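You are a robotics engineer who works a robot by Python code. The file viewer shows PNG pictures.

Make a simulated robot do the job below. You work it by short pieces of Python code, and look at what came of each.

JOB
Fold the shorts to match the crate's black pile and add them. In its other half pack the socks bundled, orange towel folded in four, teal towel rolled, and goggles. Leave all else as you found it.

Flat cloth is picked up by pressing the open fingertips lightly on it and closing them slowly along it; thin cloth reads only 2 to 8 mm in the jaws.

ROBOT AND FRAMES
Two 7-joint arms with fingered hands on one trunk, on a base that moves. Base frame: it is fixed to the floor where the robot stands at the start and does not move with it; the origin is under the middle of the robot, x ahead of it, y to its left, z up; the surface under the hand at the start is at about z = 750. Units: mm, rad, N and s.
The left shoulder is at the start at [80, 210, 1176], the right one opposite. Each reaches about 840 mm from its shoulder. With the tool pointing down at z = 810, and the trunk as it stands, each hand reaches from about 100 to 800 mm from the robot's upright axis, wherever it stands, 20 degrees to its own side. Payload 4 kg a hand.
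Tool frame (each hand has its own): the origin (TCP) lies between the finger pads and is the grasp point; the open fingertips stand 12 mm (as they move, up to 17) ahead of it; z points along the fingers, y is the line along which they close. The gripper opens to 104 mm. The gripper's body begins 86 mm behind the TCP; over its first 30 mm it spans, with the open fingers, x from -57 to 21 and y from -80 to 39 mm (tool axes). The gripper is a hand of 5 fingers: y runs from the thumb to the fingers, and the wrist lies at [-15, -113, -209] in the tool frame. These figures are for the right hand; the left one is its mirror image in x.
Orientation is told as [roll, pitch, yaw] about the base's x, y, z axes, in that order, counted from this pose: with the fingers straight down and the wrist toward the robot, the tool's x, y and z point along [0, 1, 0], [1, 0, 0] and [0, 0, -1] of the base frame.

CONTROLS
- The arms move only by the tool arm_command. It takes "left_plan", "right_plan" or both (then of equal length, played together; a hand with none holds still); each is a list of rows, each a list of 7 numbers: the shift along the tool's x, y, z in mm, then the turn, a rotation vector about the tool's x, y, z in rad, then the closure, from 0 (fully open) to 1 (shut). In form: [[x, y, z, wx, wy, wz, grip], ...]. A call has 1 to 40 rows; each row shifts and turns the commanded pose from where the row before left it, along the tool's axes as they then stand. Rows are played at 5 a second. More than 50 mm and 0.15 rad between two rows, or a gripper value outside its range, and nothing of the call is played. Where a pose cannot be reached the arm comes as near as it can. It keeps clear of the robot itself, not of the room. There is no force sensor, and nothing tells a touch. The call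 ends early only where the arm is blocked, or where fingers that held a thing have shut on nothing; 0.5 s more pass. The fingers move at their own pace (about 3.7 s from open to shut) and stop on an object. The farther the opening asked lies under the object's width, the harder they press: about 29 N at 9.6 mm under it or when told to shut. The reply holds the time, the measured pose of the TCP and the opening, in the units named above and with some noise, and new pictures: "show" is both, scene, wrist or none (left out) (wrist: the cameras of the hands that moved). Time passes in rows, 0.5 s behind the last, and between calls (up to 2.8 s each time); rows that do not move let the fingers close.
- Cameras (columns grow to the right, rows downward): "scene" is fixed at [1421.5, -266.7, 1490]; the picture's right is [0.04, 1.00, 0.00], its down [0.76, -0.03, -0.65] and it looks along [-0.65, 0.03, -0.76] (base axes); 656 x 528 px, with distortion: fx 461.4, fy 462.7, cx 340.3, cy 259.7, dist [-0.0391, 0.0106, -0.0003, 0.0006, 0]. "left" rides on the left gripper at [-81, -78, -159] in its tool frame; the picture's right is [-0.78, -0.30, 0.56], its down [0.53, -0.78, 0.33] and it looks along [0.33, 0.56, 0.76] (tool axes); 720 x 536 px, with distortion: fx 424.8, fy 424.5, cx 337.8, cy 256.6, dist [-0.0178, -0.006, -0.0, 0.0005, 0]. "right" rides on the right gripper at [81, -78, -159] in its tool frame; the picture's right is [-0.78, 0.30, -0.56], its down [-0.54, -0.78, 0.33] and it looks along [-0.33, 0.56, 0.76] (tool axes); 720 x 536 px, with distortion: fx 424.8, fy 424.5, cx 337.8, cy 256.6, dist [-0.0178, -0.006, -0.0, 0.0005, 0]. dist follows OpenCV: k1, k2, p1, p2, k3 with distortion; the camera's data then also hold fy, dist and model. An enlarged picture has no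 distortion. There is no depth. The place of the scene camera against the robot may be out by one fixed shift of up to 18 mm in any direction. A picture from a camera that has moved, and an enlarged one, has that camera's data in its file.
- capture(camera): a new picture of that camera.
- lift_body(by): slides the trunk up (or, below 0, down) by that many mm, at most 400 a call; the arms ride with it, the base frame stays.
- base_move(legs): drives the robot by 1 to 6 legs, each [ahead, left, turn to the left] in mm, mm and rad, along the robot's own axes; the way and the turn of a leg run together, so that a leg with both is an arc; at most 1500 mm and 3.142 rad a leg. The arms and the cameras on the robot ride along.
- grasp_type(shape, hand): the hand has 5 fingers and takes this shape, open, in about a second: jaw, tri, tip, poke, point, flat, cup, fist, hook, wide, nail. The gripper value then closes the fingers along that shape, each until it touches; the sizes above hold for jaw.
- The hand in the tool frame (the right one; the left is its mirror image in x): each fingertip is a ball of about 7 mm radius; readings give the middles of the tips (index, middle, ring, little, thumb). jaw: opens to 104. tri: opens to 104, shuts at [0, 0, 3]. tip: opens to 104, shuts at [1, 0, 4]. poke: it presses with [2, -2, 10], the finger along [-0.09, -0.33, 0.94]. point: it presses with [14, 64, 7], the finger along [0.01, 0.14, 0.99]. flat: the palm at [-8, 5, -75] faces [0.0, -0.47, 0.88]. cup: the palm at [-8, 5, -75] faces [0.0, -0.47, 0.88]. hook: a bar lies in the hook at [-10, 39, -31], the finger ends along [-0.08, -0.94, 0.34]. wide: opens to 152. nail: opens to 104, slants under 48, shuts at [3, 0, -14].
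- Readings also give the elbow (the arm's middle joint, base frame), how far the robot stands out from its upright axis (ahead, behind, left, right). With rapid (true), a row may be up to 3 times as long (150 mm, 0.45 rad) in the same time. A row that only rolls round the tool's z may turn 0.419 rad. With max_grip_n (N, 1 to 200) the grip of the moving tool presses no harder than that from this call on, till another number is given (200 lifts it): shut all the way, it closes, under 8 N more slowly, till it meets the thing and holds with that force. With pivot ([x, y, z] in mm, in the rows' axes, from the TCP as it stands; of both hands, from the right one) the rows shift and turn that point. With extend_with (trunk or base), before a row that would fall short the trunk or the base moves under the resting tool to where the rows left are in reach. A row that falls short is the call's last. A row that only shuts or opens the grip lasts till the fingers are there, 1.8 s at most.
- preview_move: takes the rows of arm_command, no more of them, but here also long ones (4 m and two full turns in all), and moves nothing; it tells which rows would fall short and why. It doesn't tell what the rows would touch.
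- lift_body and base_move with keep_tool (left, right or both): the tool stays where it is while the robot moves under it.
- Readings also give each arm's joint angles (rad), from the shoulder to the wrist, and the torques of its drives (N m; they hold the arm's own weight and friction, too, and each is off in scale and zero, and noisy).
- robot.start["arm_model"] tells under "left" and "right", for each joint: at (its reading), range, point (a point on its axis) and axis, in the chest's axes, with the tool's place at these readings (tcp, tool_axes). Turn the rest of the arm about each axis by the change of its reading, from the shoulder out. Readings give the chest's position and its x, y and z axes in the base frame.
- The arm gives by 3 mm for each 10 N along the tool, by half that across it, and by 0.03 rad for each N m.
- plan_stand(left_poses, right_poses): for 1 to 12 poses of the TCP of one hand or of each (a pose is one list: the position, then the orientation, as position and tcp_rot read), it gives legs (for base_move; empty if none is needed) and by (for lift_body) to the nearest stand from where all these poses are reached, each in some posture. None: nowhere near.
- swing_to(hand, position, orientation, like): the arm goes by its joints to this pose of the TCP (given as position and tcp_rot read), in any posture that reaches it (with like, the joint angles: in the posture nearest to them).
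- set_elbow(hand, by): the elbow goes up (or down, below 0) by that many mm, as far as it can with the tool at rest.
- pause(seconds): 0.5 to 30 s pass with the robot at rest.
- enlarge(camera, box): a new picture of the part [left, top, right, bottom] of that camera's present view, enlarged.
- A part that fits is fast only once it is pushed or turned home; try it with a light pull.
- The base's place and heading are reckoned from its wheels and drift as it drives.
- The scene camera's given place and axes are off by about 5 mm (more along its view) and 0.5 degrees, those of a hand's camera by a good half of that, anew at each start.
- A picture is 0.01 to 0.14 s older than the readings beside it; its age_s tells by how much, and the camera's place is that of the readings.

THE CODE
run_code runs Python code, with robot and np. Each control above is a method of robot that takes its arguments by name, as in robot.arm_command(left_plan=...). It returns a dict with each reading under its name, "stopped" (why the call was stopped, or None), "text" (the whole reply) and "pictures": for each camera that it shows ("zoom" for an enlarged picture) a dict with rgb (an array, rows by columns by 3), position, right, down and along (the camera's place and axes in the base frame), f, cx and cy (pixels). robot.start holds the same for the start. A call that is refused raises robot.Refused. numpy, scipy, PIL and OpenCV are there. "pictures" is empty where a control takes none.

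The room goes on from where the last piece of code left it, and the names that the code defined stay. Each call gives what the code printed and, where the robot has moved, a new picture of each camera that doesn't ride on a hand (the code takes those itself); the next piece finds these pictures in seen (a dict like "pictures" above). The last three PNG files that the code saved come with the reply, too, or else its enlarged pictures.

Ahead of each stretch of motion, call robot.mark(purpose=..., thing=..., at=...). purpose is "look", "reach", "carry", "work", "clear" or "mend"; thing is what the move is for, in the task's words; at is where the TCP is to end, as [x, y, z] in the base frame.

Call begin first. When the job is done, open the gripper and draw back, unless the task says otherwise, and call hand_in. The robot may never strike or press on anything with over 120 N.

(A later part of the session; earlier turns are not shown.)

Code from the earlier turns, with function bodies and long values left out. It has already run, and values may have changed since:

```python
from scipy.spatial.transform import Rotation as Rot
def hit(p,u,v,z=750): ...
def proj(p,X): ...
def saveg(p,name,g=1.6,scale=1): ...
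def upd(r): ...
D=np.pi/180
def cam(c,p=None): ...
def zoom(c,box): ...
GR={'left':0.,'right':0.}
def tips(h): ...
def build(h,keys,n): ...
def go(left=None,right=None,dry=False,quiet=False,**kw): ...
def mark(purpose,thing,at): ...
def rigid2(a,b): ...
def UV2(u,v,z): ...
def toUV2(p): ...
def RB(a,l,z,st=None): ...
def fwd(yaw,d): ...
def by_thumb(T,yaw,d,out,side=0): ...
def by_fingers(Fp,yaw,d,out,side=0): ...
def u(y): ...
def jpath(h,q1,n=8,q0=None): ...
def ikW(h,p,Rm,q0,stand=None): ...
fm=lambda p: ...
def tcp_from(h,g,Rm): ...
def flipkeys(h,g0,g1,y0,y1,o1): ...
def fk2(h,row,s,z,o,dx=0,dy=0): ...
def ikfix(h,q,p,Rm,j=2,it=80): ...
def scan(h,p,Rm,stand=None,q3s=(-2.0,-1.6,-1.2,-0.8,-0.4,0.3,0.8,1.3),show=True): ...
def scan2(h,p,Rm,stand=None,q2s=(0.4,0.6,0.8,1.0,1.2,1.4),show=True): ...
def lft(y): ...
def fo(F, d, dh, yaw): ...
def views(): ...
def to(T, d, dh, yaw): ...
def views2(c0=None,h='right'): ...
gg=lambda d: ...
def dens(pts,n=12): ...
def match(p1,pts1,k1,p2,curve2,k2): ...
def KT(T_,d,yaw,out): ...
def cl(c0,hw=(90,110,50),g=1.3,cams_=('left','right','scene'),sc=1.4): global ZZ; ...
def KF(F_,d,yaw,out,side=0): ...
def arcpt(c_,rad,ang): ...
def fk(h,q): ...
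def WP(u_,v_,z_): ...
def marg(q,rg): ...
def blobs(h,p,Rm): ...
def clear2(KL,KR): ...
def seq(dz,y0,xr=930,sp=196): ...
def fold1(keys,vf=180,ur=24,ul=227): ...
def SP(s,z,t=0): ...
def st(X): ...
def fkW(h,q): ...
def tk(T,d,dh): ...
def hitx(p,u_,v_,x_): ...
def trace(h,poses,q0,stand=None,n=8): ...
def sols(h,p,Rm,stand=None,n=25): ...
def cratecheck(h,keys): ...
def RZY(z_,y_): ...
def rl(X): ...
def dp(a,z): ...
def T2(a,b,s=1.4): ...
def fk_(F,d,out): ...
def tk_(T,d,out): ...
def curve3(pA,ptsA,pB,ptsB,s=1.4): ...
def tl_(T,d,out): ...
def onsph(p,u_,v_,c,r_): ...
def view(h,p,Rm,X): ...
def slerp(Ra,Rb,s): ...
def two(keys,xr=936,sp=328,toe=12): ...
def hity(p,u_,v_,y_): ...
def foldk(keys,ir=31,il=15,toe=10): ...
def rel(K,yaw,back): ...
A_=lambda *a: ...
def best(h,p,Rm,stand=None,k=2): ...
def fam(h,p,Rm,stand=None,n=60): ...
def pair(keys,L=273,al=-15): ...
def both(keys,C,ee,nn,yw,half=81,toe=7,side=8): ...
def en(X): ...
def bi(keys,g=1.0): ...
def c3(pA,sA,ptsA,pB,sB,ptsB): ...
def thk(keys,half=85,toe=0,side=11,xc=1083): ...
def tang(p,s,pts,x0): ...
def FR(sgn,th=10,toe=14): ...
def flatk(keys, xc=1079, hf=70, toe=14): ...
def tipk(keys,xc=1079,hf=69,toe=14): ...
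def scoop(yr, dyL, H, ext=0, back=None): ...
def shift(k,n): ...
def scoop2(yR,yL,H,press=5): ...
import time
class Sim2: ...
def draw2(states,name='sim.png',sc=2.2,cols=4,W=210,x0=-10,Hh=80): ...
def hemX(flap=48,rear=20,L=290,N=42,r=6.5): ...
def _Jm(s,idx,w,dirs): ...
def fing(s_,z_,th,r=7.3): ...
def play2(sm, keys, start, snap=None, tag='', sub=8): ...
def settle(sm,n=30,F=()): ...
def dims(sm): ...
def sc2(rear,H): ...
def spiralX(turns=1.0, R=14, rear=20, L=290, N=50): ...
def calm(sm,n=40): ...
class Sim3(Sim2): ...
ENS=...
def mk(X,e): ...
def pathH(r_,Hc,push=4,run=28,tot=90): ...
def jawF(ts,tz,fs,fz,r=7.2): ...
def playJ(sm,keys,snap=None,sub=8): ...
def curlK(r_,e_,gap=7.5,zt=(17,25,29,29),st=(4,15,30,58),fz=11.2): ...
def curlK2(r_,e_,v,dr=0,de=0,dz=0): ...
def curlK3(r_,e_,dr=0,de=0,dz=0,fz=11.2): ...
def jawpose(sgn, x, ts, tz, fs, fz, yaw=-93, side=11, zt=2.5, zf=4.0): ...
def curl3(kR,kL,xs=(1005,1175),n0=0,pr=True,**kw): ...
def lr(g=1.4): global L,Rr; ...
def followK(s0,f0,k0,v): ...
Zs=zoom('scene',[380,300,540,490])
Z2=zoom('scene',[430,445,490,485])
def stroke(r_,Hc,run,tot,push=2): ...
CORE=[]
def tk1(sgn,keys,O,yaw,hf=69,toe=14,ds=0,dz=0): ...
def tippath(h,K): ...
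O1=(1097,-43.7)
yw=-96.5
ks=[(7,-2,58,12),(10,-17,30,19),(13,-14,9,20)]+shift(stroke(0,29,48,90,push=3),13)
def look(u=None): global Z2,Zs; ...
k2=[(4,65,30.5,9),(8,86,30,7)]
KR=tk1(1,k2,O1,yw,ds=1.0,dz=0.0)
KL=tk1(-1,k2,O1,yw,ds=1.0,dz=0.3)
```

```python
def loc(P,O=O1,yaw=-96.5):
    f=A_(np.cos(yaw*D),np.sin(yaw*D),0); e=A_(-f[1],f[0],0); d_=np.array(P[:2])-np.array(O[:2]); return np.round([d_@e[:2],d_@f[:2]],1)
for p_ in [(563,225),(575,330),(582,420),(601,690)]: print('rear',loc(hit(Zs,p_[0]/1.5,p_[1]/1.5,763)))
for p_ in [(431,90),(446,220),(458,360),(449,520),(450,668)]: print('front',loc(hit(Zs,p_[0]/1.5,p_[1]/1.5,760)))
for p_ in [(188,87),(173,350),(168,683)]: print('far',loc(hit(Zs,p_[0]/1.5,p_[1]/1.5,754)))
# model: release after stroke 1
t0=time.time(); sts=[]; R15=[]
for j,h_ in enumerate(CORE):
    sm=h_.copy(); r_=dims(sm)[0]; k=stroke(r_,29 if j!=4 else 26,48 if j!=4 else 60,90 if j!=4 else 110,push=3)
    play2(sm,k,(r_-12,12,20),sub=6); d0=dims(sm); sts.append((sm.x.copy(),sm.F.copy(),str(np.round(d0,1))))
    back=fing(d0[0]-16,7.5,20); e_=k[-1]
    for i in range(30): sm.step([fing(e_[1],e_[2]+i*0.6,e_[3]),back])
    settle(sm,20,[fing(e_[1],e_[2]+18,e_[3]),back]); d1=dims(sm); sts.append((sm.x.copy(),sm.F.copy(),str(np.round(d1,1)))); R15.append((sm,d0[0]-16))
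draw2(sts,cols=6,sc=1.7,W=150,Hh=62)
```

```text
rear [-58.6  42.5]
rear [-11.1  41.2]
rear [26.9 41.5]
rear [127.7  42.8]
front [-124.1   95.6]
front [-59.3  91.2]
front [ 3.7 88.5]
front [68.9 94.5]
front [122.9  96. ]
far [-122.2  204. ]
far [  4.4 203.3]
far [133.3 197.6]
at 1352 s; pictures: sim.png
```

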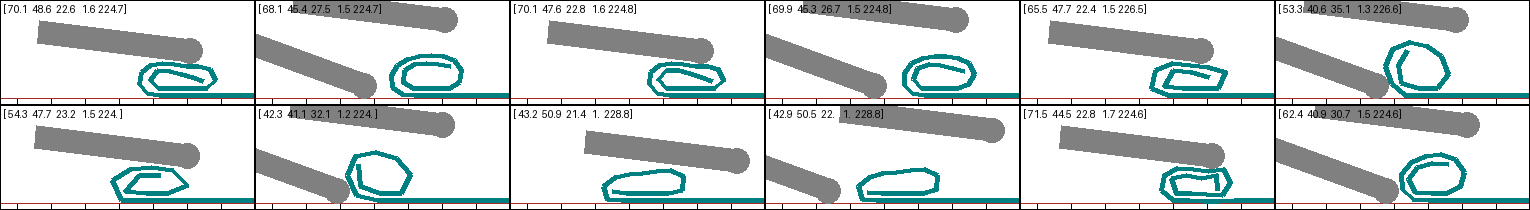

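```python
def back_keys(s_,z_,rear,top,n0=0,gap=14):
    return [(n0+2,s_-3,top+17,9),(n0+5,rear-6,top+15,15),(n0+7,rear-gap-4,24,19),(n0+9,rear-gap,8.2,20)]
kb=back_keys(86,30,42,28)
KR=tk1(1,kb,O1,yw,ds=1.0); KL=[(8,None,None,None)]+tk1(-1,back_keys(86,30,42,28,n0=8),O1,yw,ds=1.0,dz=0.2)
print(clear2(KL,KR)); go(left=KL,right=KR,dry=True)
assert min(c_[0] for c_ in clear2(KL,KR))>=0
mark('reach','teal towel',KR[-1][1])
go(left=KL,right=KR,quiet=True); look(u=410)
```

```text
[(11, 158), (13, 159), (17, 160), (24, 164), (32, 170), (34, 172), (32, 174), (27, 172), (22, 171), (19, 171), (15, 167), (11, 162), (12, 160), (12, 159), (11, 158), (10, 158), (10, 158)]
left max step 22.1 rot 0.035
right max step 22.1 rot 0.035
every row is in reach
left fingertips at the last pose, as now bent (base frame): [[1171.0, -48.0, 764.0], [1190.0, -65.0, 759.0], [1213.0, -64.0, 760.0], [1242.0, -48.0, 767.0], [1159.0, 1.0, 782.0]]
right fingertips at the last pose, as now bent (base frame): [[1073.0, -39.0, 765.0], [1053.0, -53.0, 759.0], [1029.0, -48.0, 760.0], [1003.0, -28.0, 767.0], [1094.0, 6.0, 783.0]]
left model: max err 0.1 lowest elbow [1386.  354. 1009.] last elbow [1423.  340. 1074.] q [ 1.31  1.12 -2.33  1.67  0.22 -0.23  0.95]
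right model: max err 0.3 lowest elbow [698. 100. 982.] last elbow [698. 100. 982.] q [ 0.19  0.76 -1.97  1.56 -0.09 -1.39  1.91]
left [[1144.0, -60.8, 764.4], [1162.1, -79.4, 758.9], [1186.2, -78.4, 759.9]]
right [[1046.7, -49.9, 764.7], [1026.0, -63.1, 758.8], [1003.3, -57.2, 759.6]]
at 1356 s; pictures: scene, z.png, z2.png, lr.png
```

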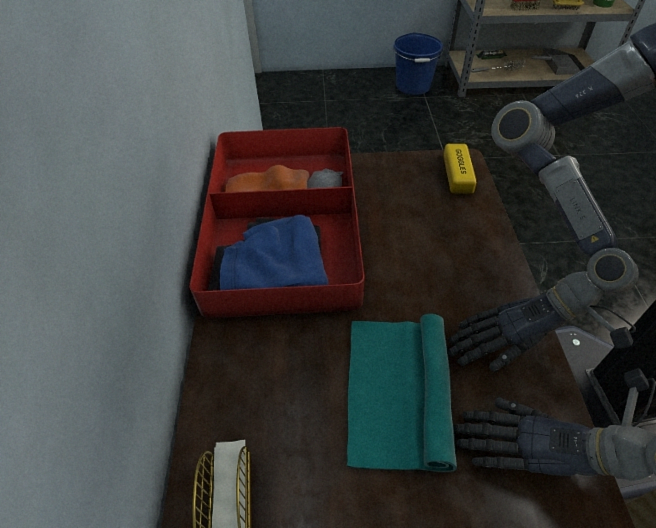

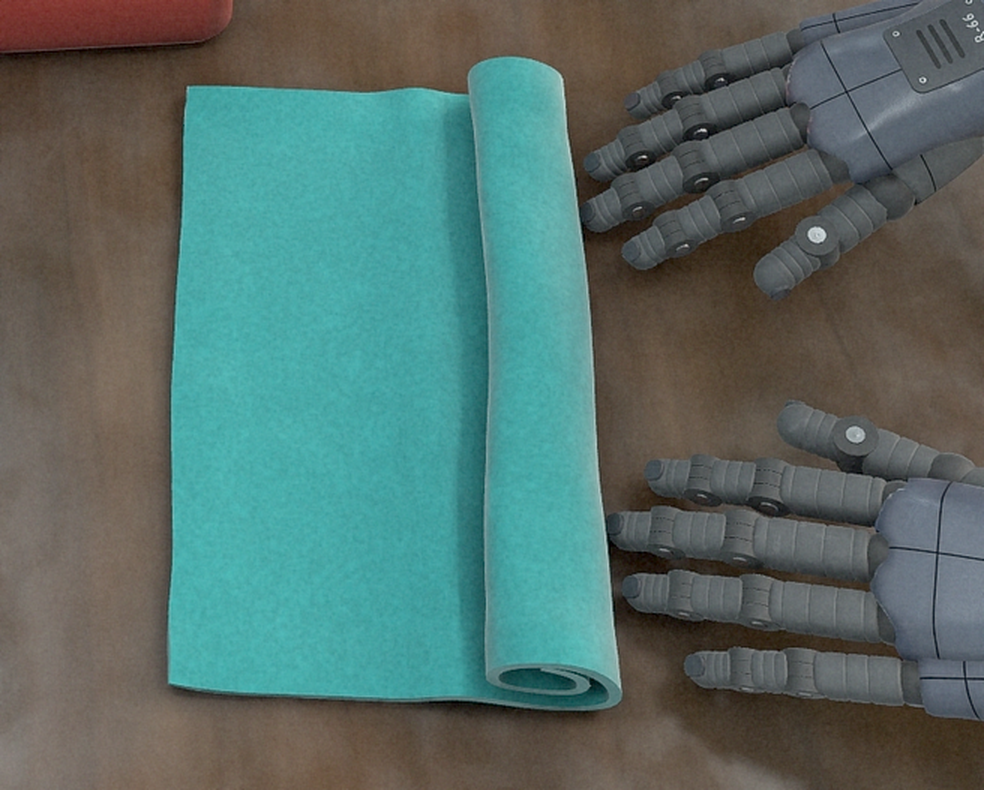

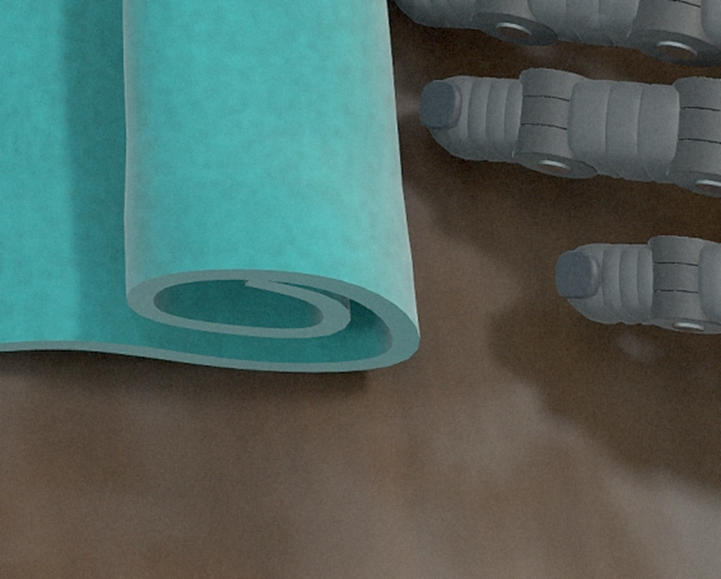

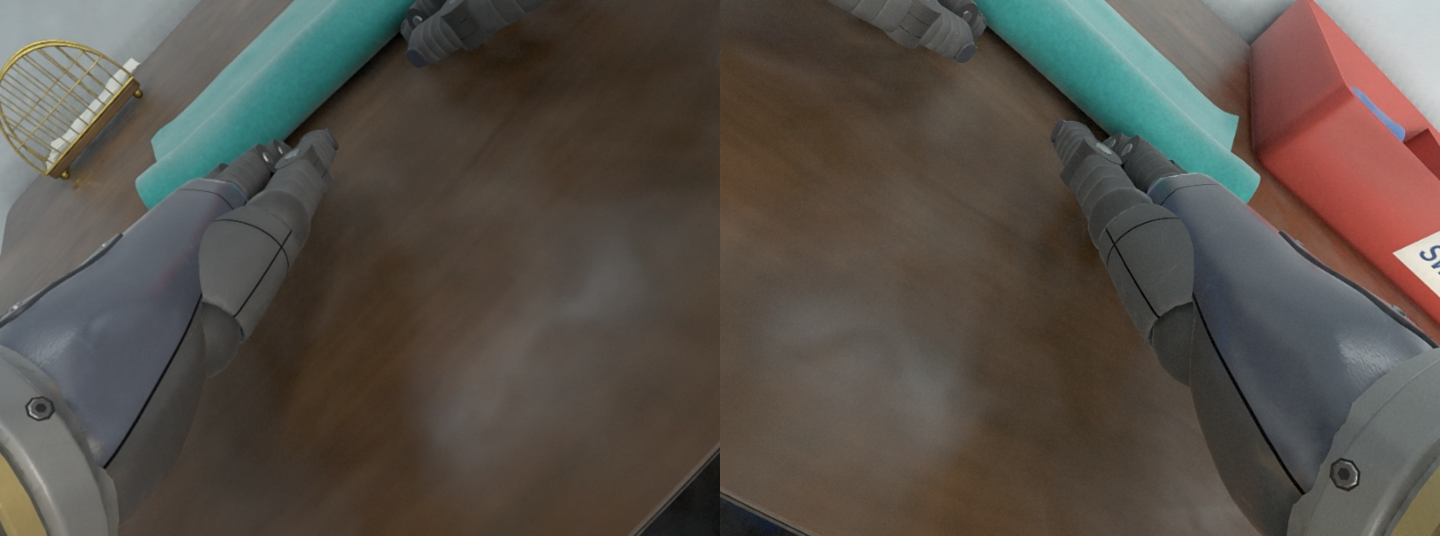

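```python
for p_ in [(564,90),(582,220),(595,380),(606,530),(622,690)]: print('rear',loc(hit(Zs,p_[0]/1.5,p_[1]/1.5,769)))
for p_ in [(468,80),(480,210),(489,370),(484,530),(486,672)]: print('front',loc(hit(Zs,p_[0]/1.5,p_[1]/1.5,763)))
t0=time.time(); sts=[]; B15=[]
for e in ENS:
    sm=mk(spiralX(1.5,18.8,rear=20,N=e['N']),e); bk=fing(12,7.5,20)
    for i in range(25): sm.v*=0; sm.step([bk])
    B15.append(sm); print(np.round(dims(sm),1))
for Hc,run,tot in ((31,54,100),(34,54,100),(37,54,100)):
    res=[]
    for j,h_ in enumerate(B15):
        sm=h_.copy(); r_=dims(sm)[0]+1
        o_=play2(sm,stroke(r_,Hc,run,tot,push=4),(12,7.5,20),snap=(7,10,13,15,17,21),sub=6)
        if Hc==34: sts+=o_
        d_=dims(sm); res.append('%.2f@%.0f s%.0f'%(d_[3],d_[0]-r_,sm.x[-1,0]-h_.x[-1,0]))
    print(Hc,run,tot,res,round(time.time()-t0,1))
draw2(sts,cols=6,sc=1.7,W=150,Hh=62)
```

```text
rear [-122.2   38.3]
rear [-58.1  35.6]
rear [12.7 36.3]
rear [72.1 37.2]
rear [129.   36.6]
front [-128.5   79.4]
front [-63.4  77. ]
front [ 8.5 76.8]
front [72.9 81.8]
front [124.3  83.6]
[ 17.5  42.4  33.2   1.5 181.7]
[ 17.4  41.9  33.9   1.5 181.7]
[ 17.   42.4  33.8   1.4 181.1]
[ 19.2  40.7  34.4   1.4 180.8]
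[ 18.5  41.3  34.1   1.5 181.5]
[ 16.6  40.8  35.9   1.4 181.4]
31 54 100 ['2.04@50 s3', '2.47@59 s4', '2.03@62 s6', '2.00@50 s6', '2.09@53 s4', '2.36@61 s5'] 6.4
34 54 100 ['2.03@49 s3', '2.04@44 s4', '2.07@59 s5', '2.00@46 s6', '2.03@45 s4', '2.35@61 s5'] 11.5
37 54 100 ['1.47@3 s3', '2.03@42 s3', '2.03@54 s5', '1.99@45 s6', '1.92@30 s4', '2.05@53 s4'] 16.9
at 1356 s; pictures: sim.png
```

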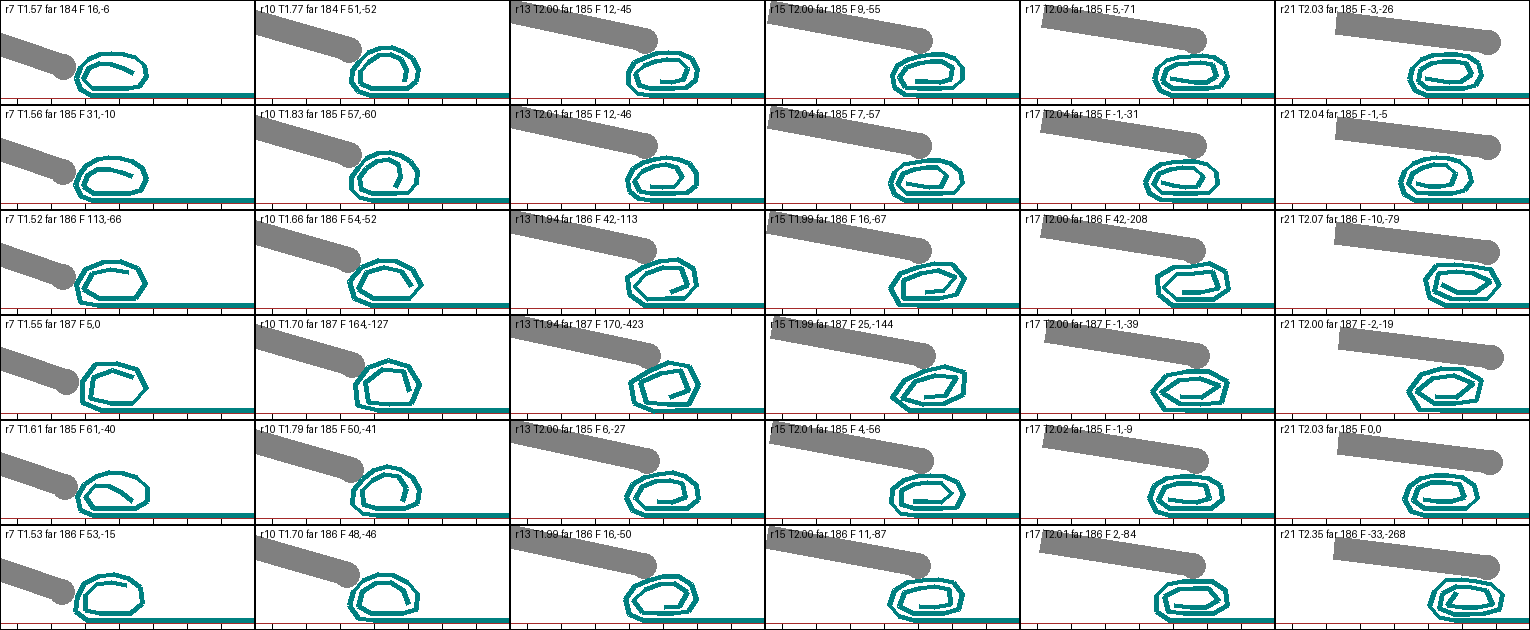

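```python
k2=[(k[0]-1,)+k[1:] for k in stroke(36.5,34,54,90,push=4)[1:]]; k2[-1]=(19,)+k2[-1][1:]; k2[-2]=(16,)+k2[-2][1:]
print(k2)
KR=tk1(1,k2,O1,yw,ds=1.0,dz=0.0); KL=tk1(-1,k2,O1,yw,ds=1.0,dz=0.3)
mark('work','teal towel',KR[-1][1])
go(left=KL,right=KR,quiet=True); look(u=385)
```

```text
[(3, 33.5, 8, 20), (6, 45.38, 18.63, 19), (9, 63.2, 28.700000000000003, 16), (12, 87.5, 34, 12), (16, 105.5, 34, 9), (19, 123.5, 33, 7)]
left [[1133.1, -154.5, 785.4], [1151.1, -173.9, 783.7], [1175.2, -172.8, 783.9]]
right [[1036.8, -143.8, 785.9], [1016.0, -158.1, 783.5], [993.3, -152.0, 783.4]]
at 1360 s; pictures: scene, z.png, z2.png, lr.png
```

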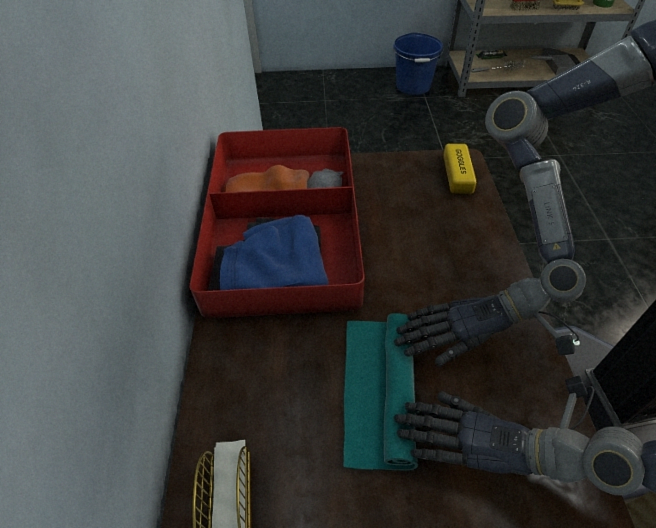

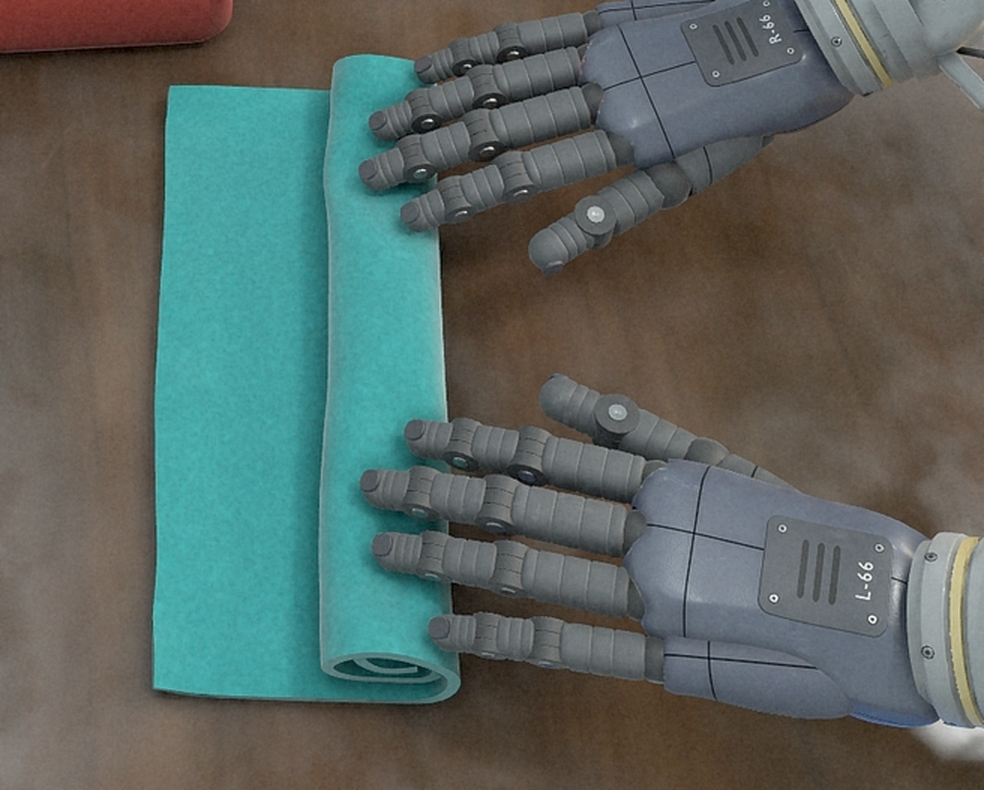

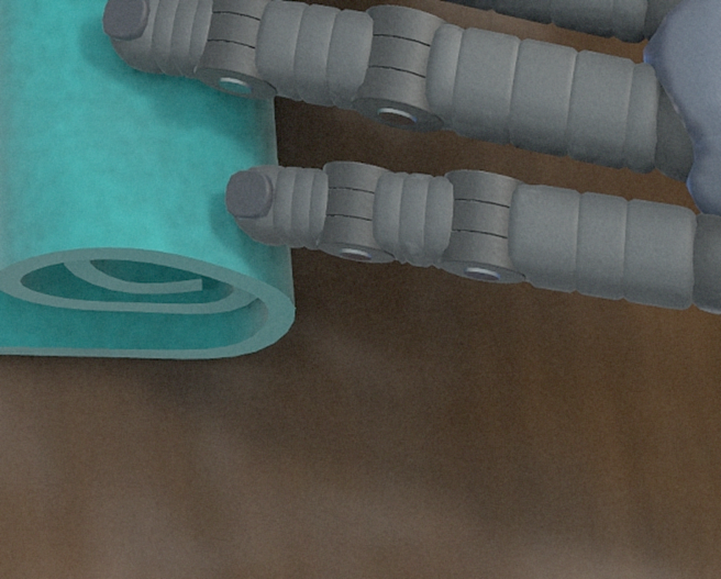

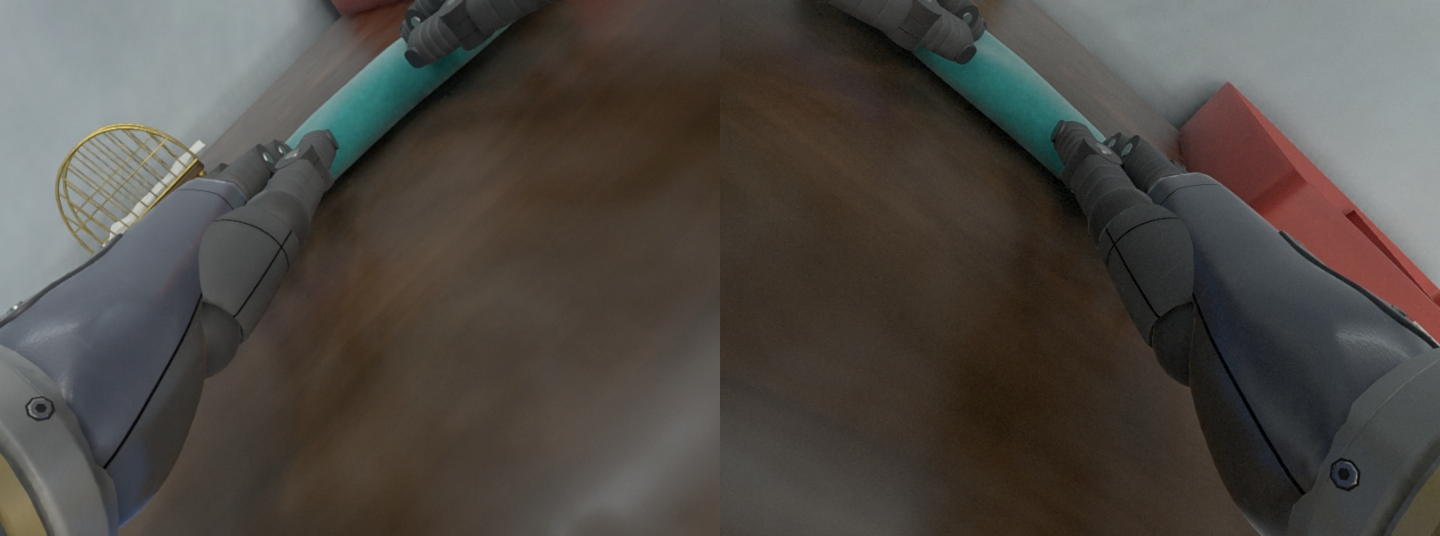

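```python
rr=[loc(hit(Zs,p_[0]/1.5,p_[1]/1.5,767)) for p_ in [(438,240),(443,340),(446,405),(461,680)]]; print('rear',rr)
for p_ in [(331,75),(324,180),(329,350),(319,520),(320,660)]: print('front',loc(hit(Zs,p_[0]/1.5,p_[1]/1.5,762)))
for p_ in [(169,86),(157,350),(153,689)]: print('far',loc(hit(Zs,p_[0]/1.5,p_[1]/1.5,754)))
re_=float(np.mean([r_[1] for r_ in rr])); print(re_)
KR=tk1(1,back_keys(123.5,33,re_,33),O1,yw,ds=1.0,dz=-0.4); KL=[(8,None,None,None)]+tk1(-1,back_keys(123.5,33,re_,33,n0=8),O1,yw,ds=1.0,dz=-0.3)
assert min(c_[0] for c_ in clear2(KL,KR))>=0 and 88<re_<104
mark('reach','teal towel',KR[-1][1])
go(left=KL,right=KR,quiet=True); look(u=365)
```

```text
rear [array([-45.8,  95.8]), array([-1.2, 95.2]), array([26.2, 95. ]), array([128.9,  93.2])]
front [-127.7  140.3]
front [-74. 143.]
front [  3.9 140.5]
front [ 73.  143.9]
front [123.9 143.1]
far [-122.2  212.5]
far [  4.8 209.8]
far [135.7 203. ]
94.8
left [[1138.5, -113.7, 763.2], [1156.7, -132.2, 757.7], [1180.8, -131.1, 758.9]]
right [[1041.8, -102.1, 764.5], [1021.1, -115.4, 758.6], [998.4, -109.5, 759.4]]
at 1364 s; pictures: scene, z.png, z2.png, lr.png
```

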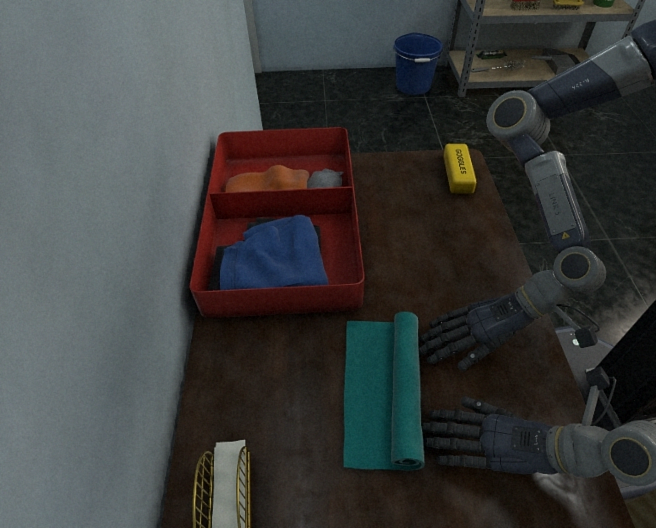

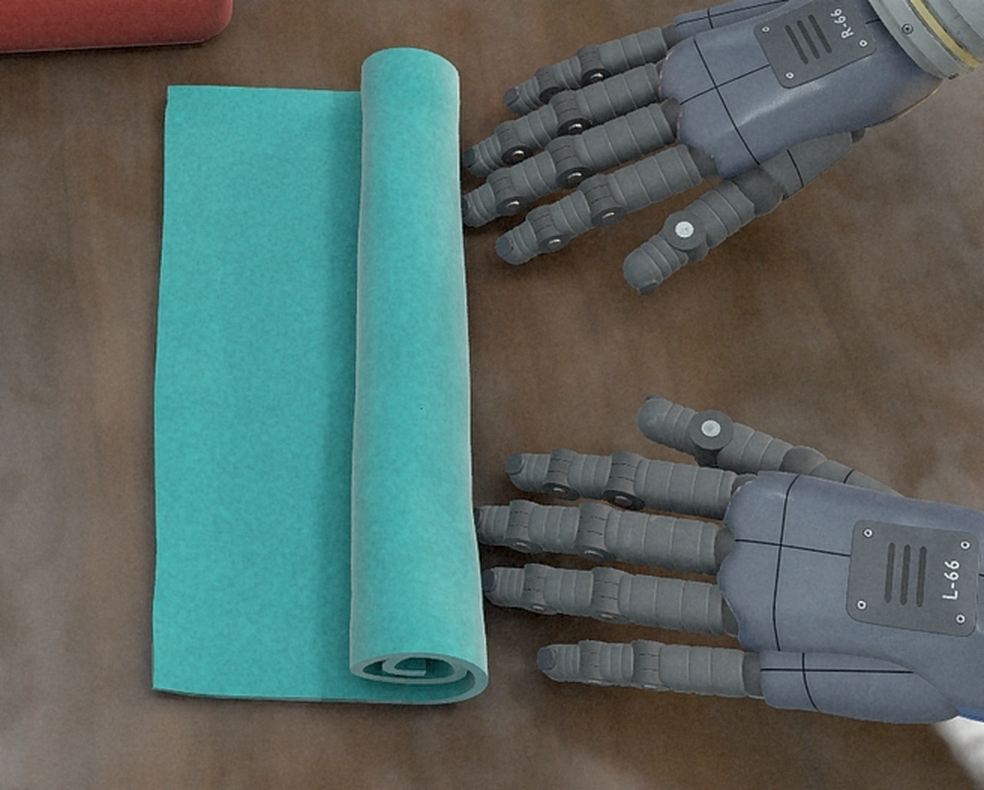

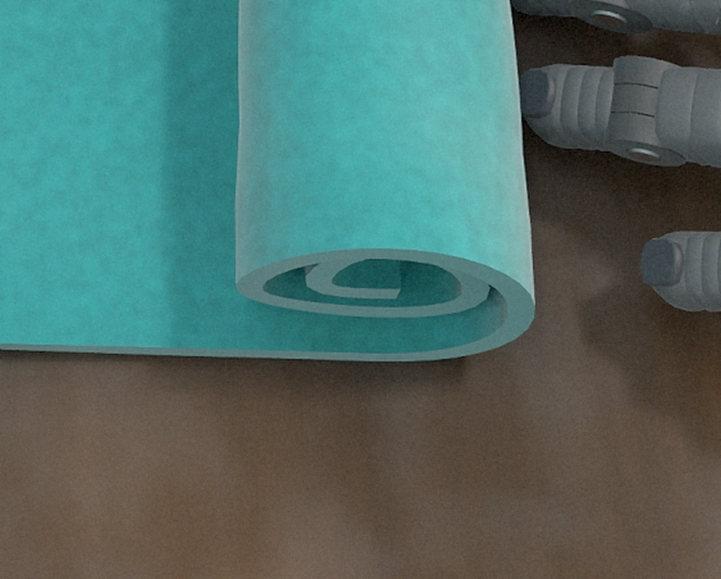

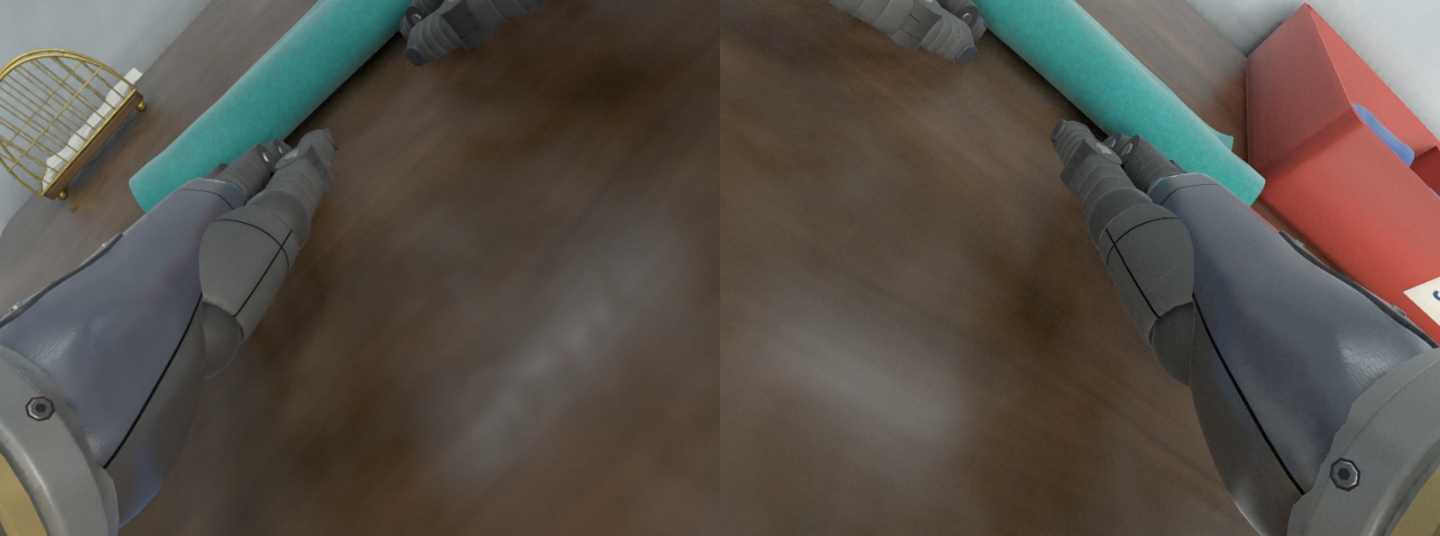

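```python
for p_ in [(459,80),(463,220),(470,380),(476,520),(488,680)]: print('rear',loc(hit(Zs,p_[0]/1.5,p_[1]/1.5,771)))
for p_ in [(361,70),(359,210),(355,370),(351,530),(350,662)]: print('front',loc(hit(Zs,p_[0]/1.5,p_[1]/1.5,765)))
t0=time.time(); sts=[]; B20=[]; S25={}
for e in ENS:
    sm=mk(spiralX(2.0,19.6,rear=20,N=e['N'],L=302),e); bk=fing(13,7.5,20)
    for i in range(25): sm.v*=0; sm.step([bk])
    B20.append(sm); print(np.round(dims(sm),1))
for Hc,run,tot in ((34,58,105),(37,58,105),(40,58,105)):
    res=[]
    for j,h_ in enumerate(B20):
        sm=h_.copy(); r_=dims(sm)[0]+1
        o_=play2(sm,stroke(r_,Hc,run,tot,push=6)[1:],(13,7.5,20),snap=(7,10,13,15,17,21),sub=6); S25[Hc,j]=sm
        if Hc==37: sts+=o_
        d_=dims(sm); res.append('%.2f@%.0f s%.0f'%(d_[3],d_[0]-r_,sm.x[-1,0]-h_.x[-1,0]))
    print(Hc,run,tot,res,round(time.time()-t0,1))
draw2(sts,cols=6,sc=1.5,W=170,Hh=66)
```

```text
rear [-123.    84.6]
rear [-53.6  85.6]
rear [17.  85.7]
rear [72.4 85.9]
rear [129.4  84.2]
front [-129.3  127.1]
front [-58.8 128.4]
front [ 13.1 130.3]
front [ 77.1 132.1]
front [124.8 132.6]
[ 18.8  44.2  33.8   2.  147.4]
[ 18.7  43.5  34.6   2.  147.4]
[ 17.9  40.2  38.3   1.9 146.7]
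[ 19.2  40.2  37.4   1.9 146. ]
[ 18.5  43.4  34.9   2.  147.2]
[ 19.7  42.1  36.    2.  147.1]
34 58 105 ['2.56@48 s5', '2.61@84 s41', '2.48@91 s52', '2.49@79 s32', '2.55@51 s7', '2.55@87 s43'] 6.8
37 58 105 ['2.54@45 s3', '2.55@46 s3', '3.01@69 s7', '2.58@49 s1', '2.54@47 s4', '3.01@67 s3'] 12.5
40 58 105 ['2.45@33 s2', '2.54@45 s3', '2.99@69 s5', '2.55@44 s0', '2.52@42 s3', '3.01@68 s2'] 18.1
at 1364 s; pictures: sim.png
```

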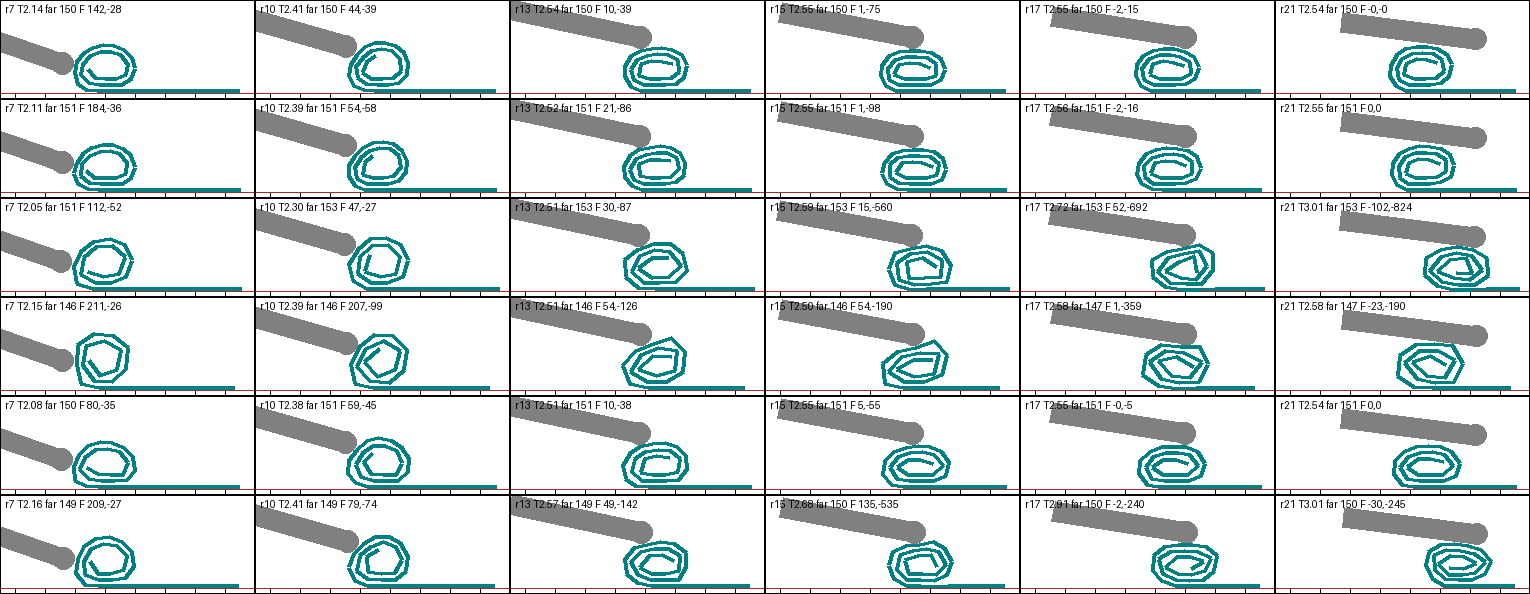

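```python
k2=[(k[0]-2,)+k[1:] for k in stroke(85.5,38,58,98,push=6)[1:]]; k2[-1]=(18,)+k2[-1][1:]; k2[-2]=(15,)+k2[-2][1:]
print(k2)
KR=tk1(1,k2,O1,yw,ds=1.0,dz=-0.2); KL=tk1(-1,k2,O1,yw,ds=1.0,dz=0.0)
mark('work','teal towel',KR[-1][1])
go(left=KL,right=KR,quiet=True); look(u=325)
```

```text
[(2, 84.5, 8, 20), (5, 97.26, 20.31, 19), (8, 116.4, 31.900000000000002, 16), (11, 142.5, 38, 12), (15, 162.5, 38, 9), (18, 182.5, 37, 7)]
left [[1126.4, -213.1, 788.5], [1144.4, -232.5, 786.7], [1168.5, -231.4, 786.9]]
right [[1029.9, -202.4, 789.1], [1009.2, -216.7, 786.6], [986.4, -210.7, 786.5]]
at 1369 s; pictures: scene, z.png, z2.png, lr.png
```

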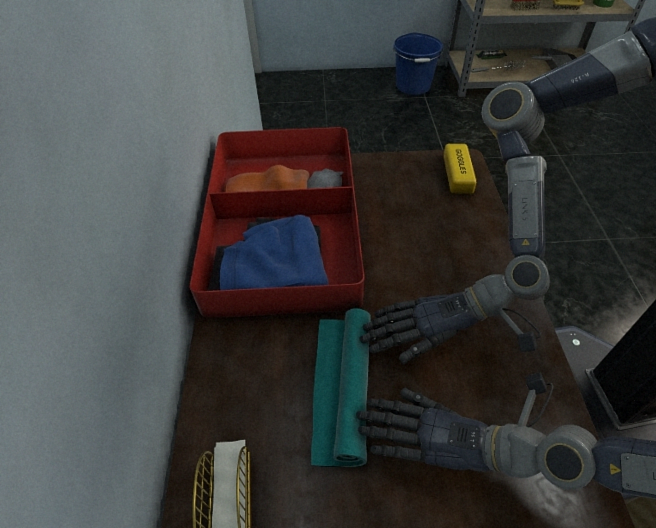

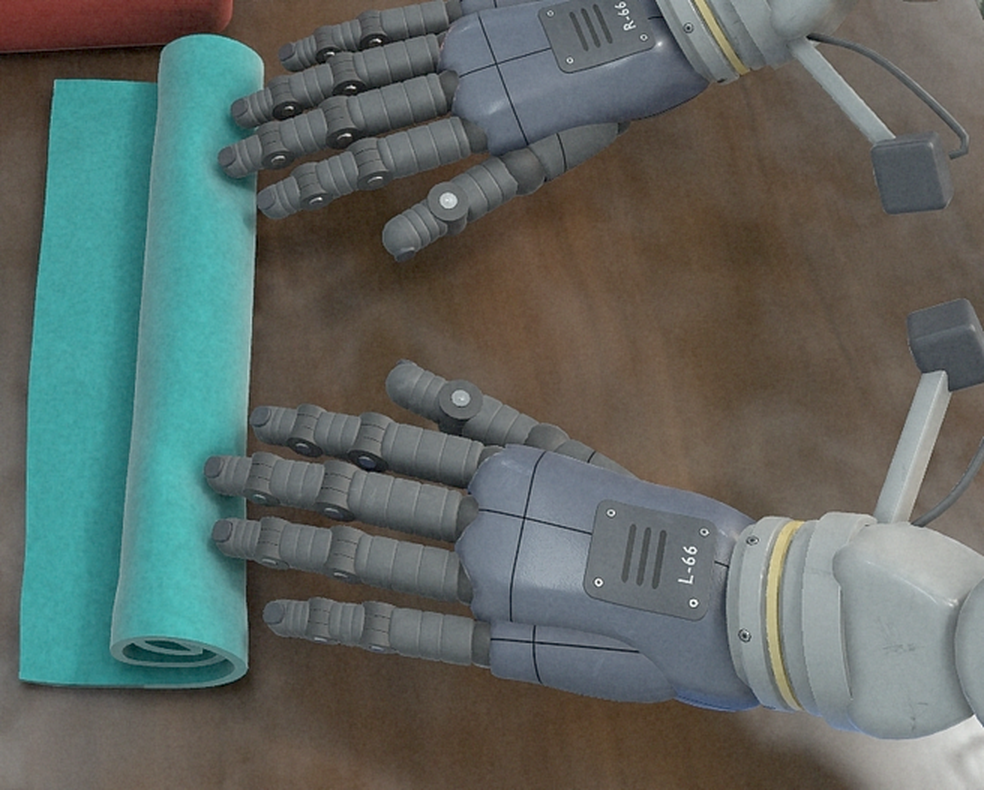

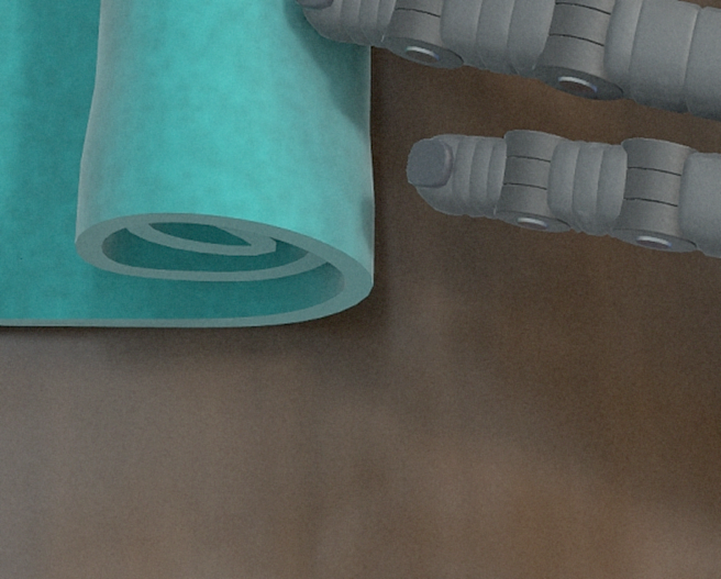

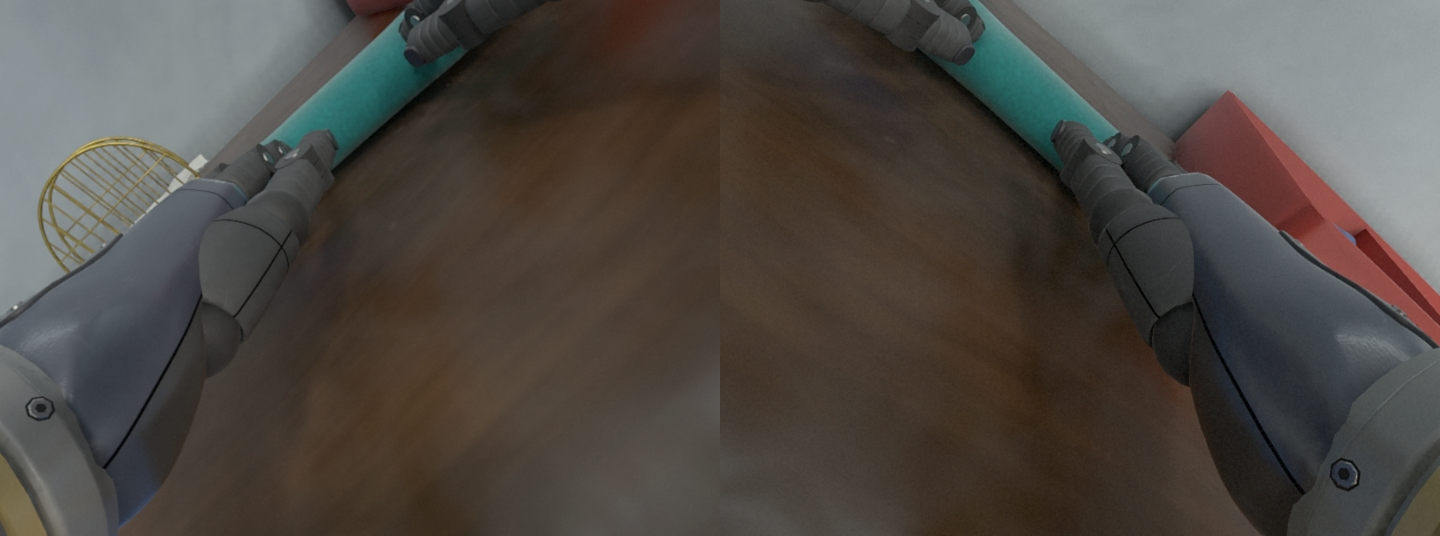

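```python
Hh=lambda p_,z: hit(Zs,p_[0]/1.5,p_[1]/1.5,z)
for p_ in [(263,70),(256,230),(249,380),(246,580),(249,665)]: print('rear',loc(Hh(p_,769)),Hh(p_,769).round())
for p_ in [(160,55),(148,180),(137,350),(123,520),(111,645)]: print('front',loc(Hh(p_,768)),Hh(p_,768).round())
for p_ in [(54,80),(33,350),(19,681)]: print('far',loc(Hh(p_,754)),Hh(p_,754).round())
print('right end top',Hh((205,35),791).round(),'right side',Hh((150,82),754).round(),'left end',Hh((180,688),752).round(),Hh((175,637),790).round())
print('crate foot',Hh((100,50),752).round(),Hh((10,54),752).round())
Z1=zoom('scene',[300,280,400,350]); saveg(Z1,'z1.png',1.5,1.3)
Z2=zoom('scene',[320,440,380,475]); saveg(Z2,'z2.png',1.3,1.3)
```

```text
rear [-123.7  170.9] [ 955. -199.  769.]
rear [-44.2 171.6] [1034. -209.  769.]
rear [ 22.  172.4] [1099. -217.  769.]
rear [ 99.7 171. ] [1177. -225.  769.]
rear [129.5 168.9] [1207. -226.  769.]
front [-129.2  217.1] [ 944. -245.  768.]
front [-65.4 218.2] [1007. -253.  768.]
front [ 11.9 217.5] [1084. -261.  768.]
front [ 80.3 217.9] [1152. -269.  768.]
front [125.8 218.8] [1197. -275.  768.]
far [-121.9  264.6] [ 946. -293.  754.]
far [  8.2 260.3] [1076. -303.  754.]
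far [136.3 251.8] [1204. -309.  754.]
right end top [ 950. -225.  791.] right side [ 949. -249.  754.] left end [1208. -251.  752.] [1202. -253.  790.]
crate foot [ 929. -272.  752.] [ 930. -313.  752.]
at 1369 s; pictures: z1.png, z2.png
```

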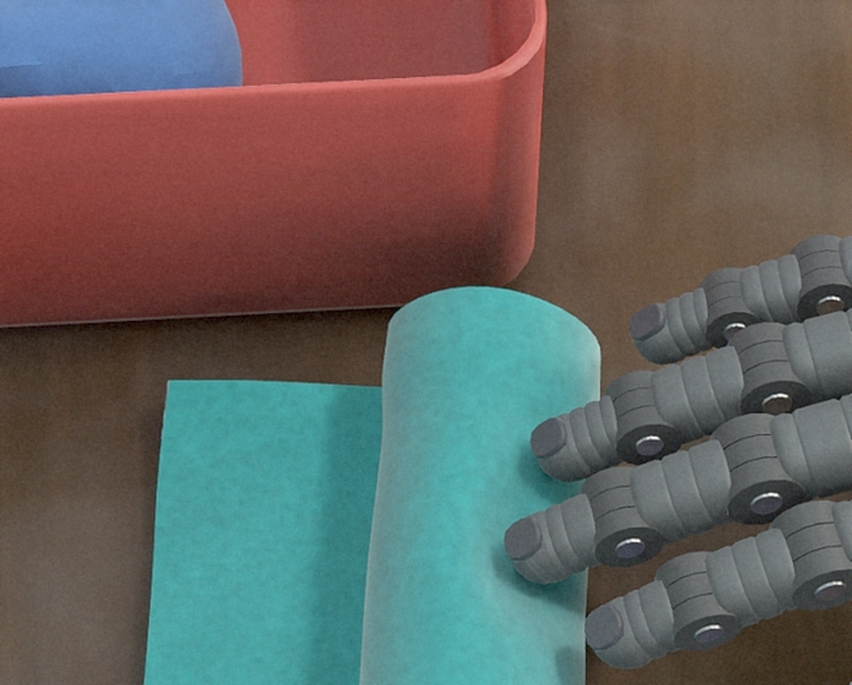

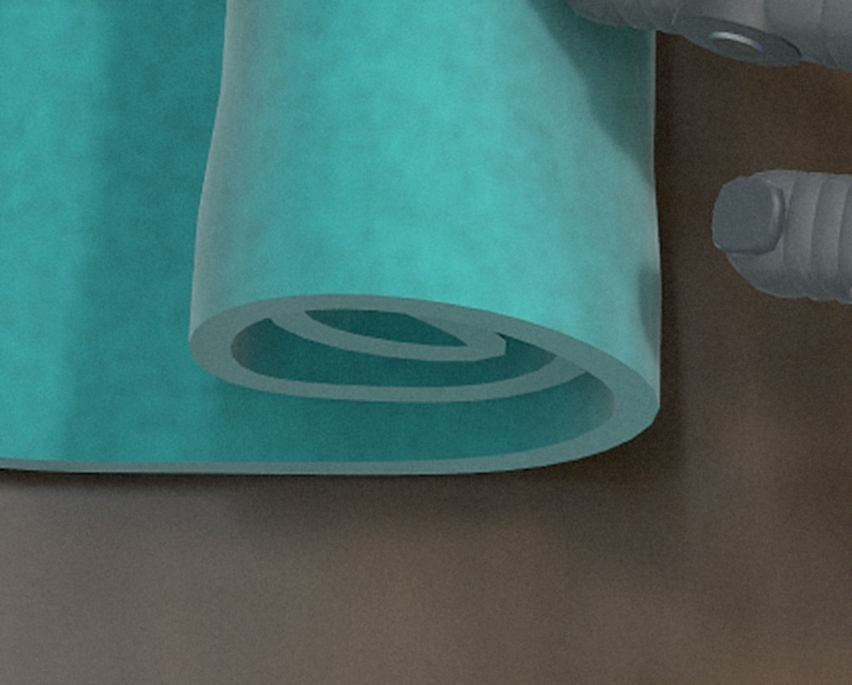

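```python
t0=time.time(); sts=[]; NOW=[]
for j,h_ in enumerate(B20):
    sm=h_.copy(); r_=dims(sm)[0]+1
    k=stroke(r_,36,58,98,push=6)[1:4]+[(12,r_+42,35,12)]
    play2(sm,k,(13,7.5,20),sub=6); NOW.append((sm,r_+42)); d_=dims(sm); print(np.round(d_,1),'tip-rear %.1f tail %.0f'%(r_+42-d_[0],d_[4]-d_[0]))
for nm,v in {'a':[(3,12,41,7),(7,32,43,5),(11,56,42,3),(15,80,41,2)],'b':[(3,12,39.5,7),(7,32,40.5,5),(11,56,39,3),(15,80,38,1)]}.items():
    res=[]
    for j,(h_,s0) in enumerate(NOW):
        sm=h_.copy(); o_=play2(sm,[(n_,s0+a,b,c_) for n_,a,b,c_ in v],(s0,35,12),snap=(3,7,15),sub=6); d_=dims(sm)
        res.append('%.2f tail %.0f s%.0f'%(d_[3],d_[4]-d_[0],sm.x[-1,0]-h_.x[-1,0])); sts+=o_
    print(nm,res,round(time.time()-t0))
draw2(sts,cols=6,sc=1.5,W=170,x0=10,Hh=66)
```

```text
[ 57.4  44.   34.8   2.5 150.9] tip-rear 4.4 tail 93
[ 56.7  44.1  34.7   2.5 151.8] tip-rear 5.0 tail 95
[ 57.   44.4  36.    2.4 153.7] tip-rear 3.9 tail 97
[ 57.   44.8  38.2   2.5 146.4] tip-rear 5.2 tail 89
[ 54.9  46.6  34.7   2.4 151.6] tip-rear 6.6 tail 97
[ 57.3  43.9  35.1   2.5 149.5] tip-rear 5.4 tail 92
a ['2.00 tail 123 s0', '2.47 tail 94 s0', '2.47 tail 89 s0', '2.55 tail 83 s0', '2.44 tail 97 s0', '2.46 tail 94 s0'] 6
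b ['2.51 tail 92 s0', '2.55 tail 85 s0', '3.02 tail 58 s0', '2.58 tail 79 s0', '2.47 tail 95 s0', '3.21 tail 51 s0'] 8
at 1369 s; pictures: sim.png
```

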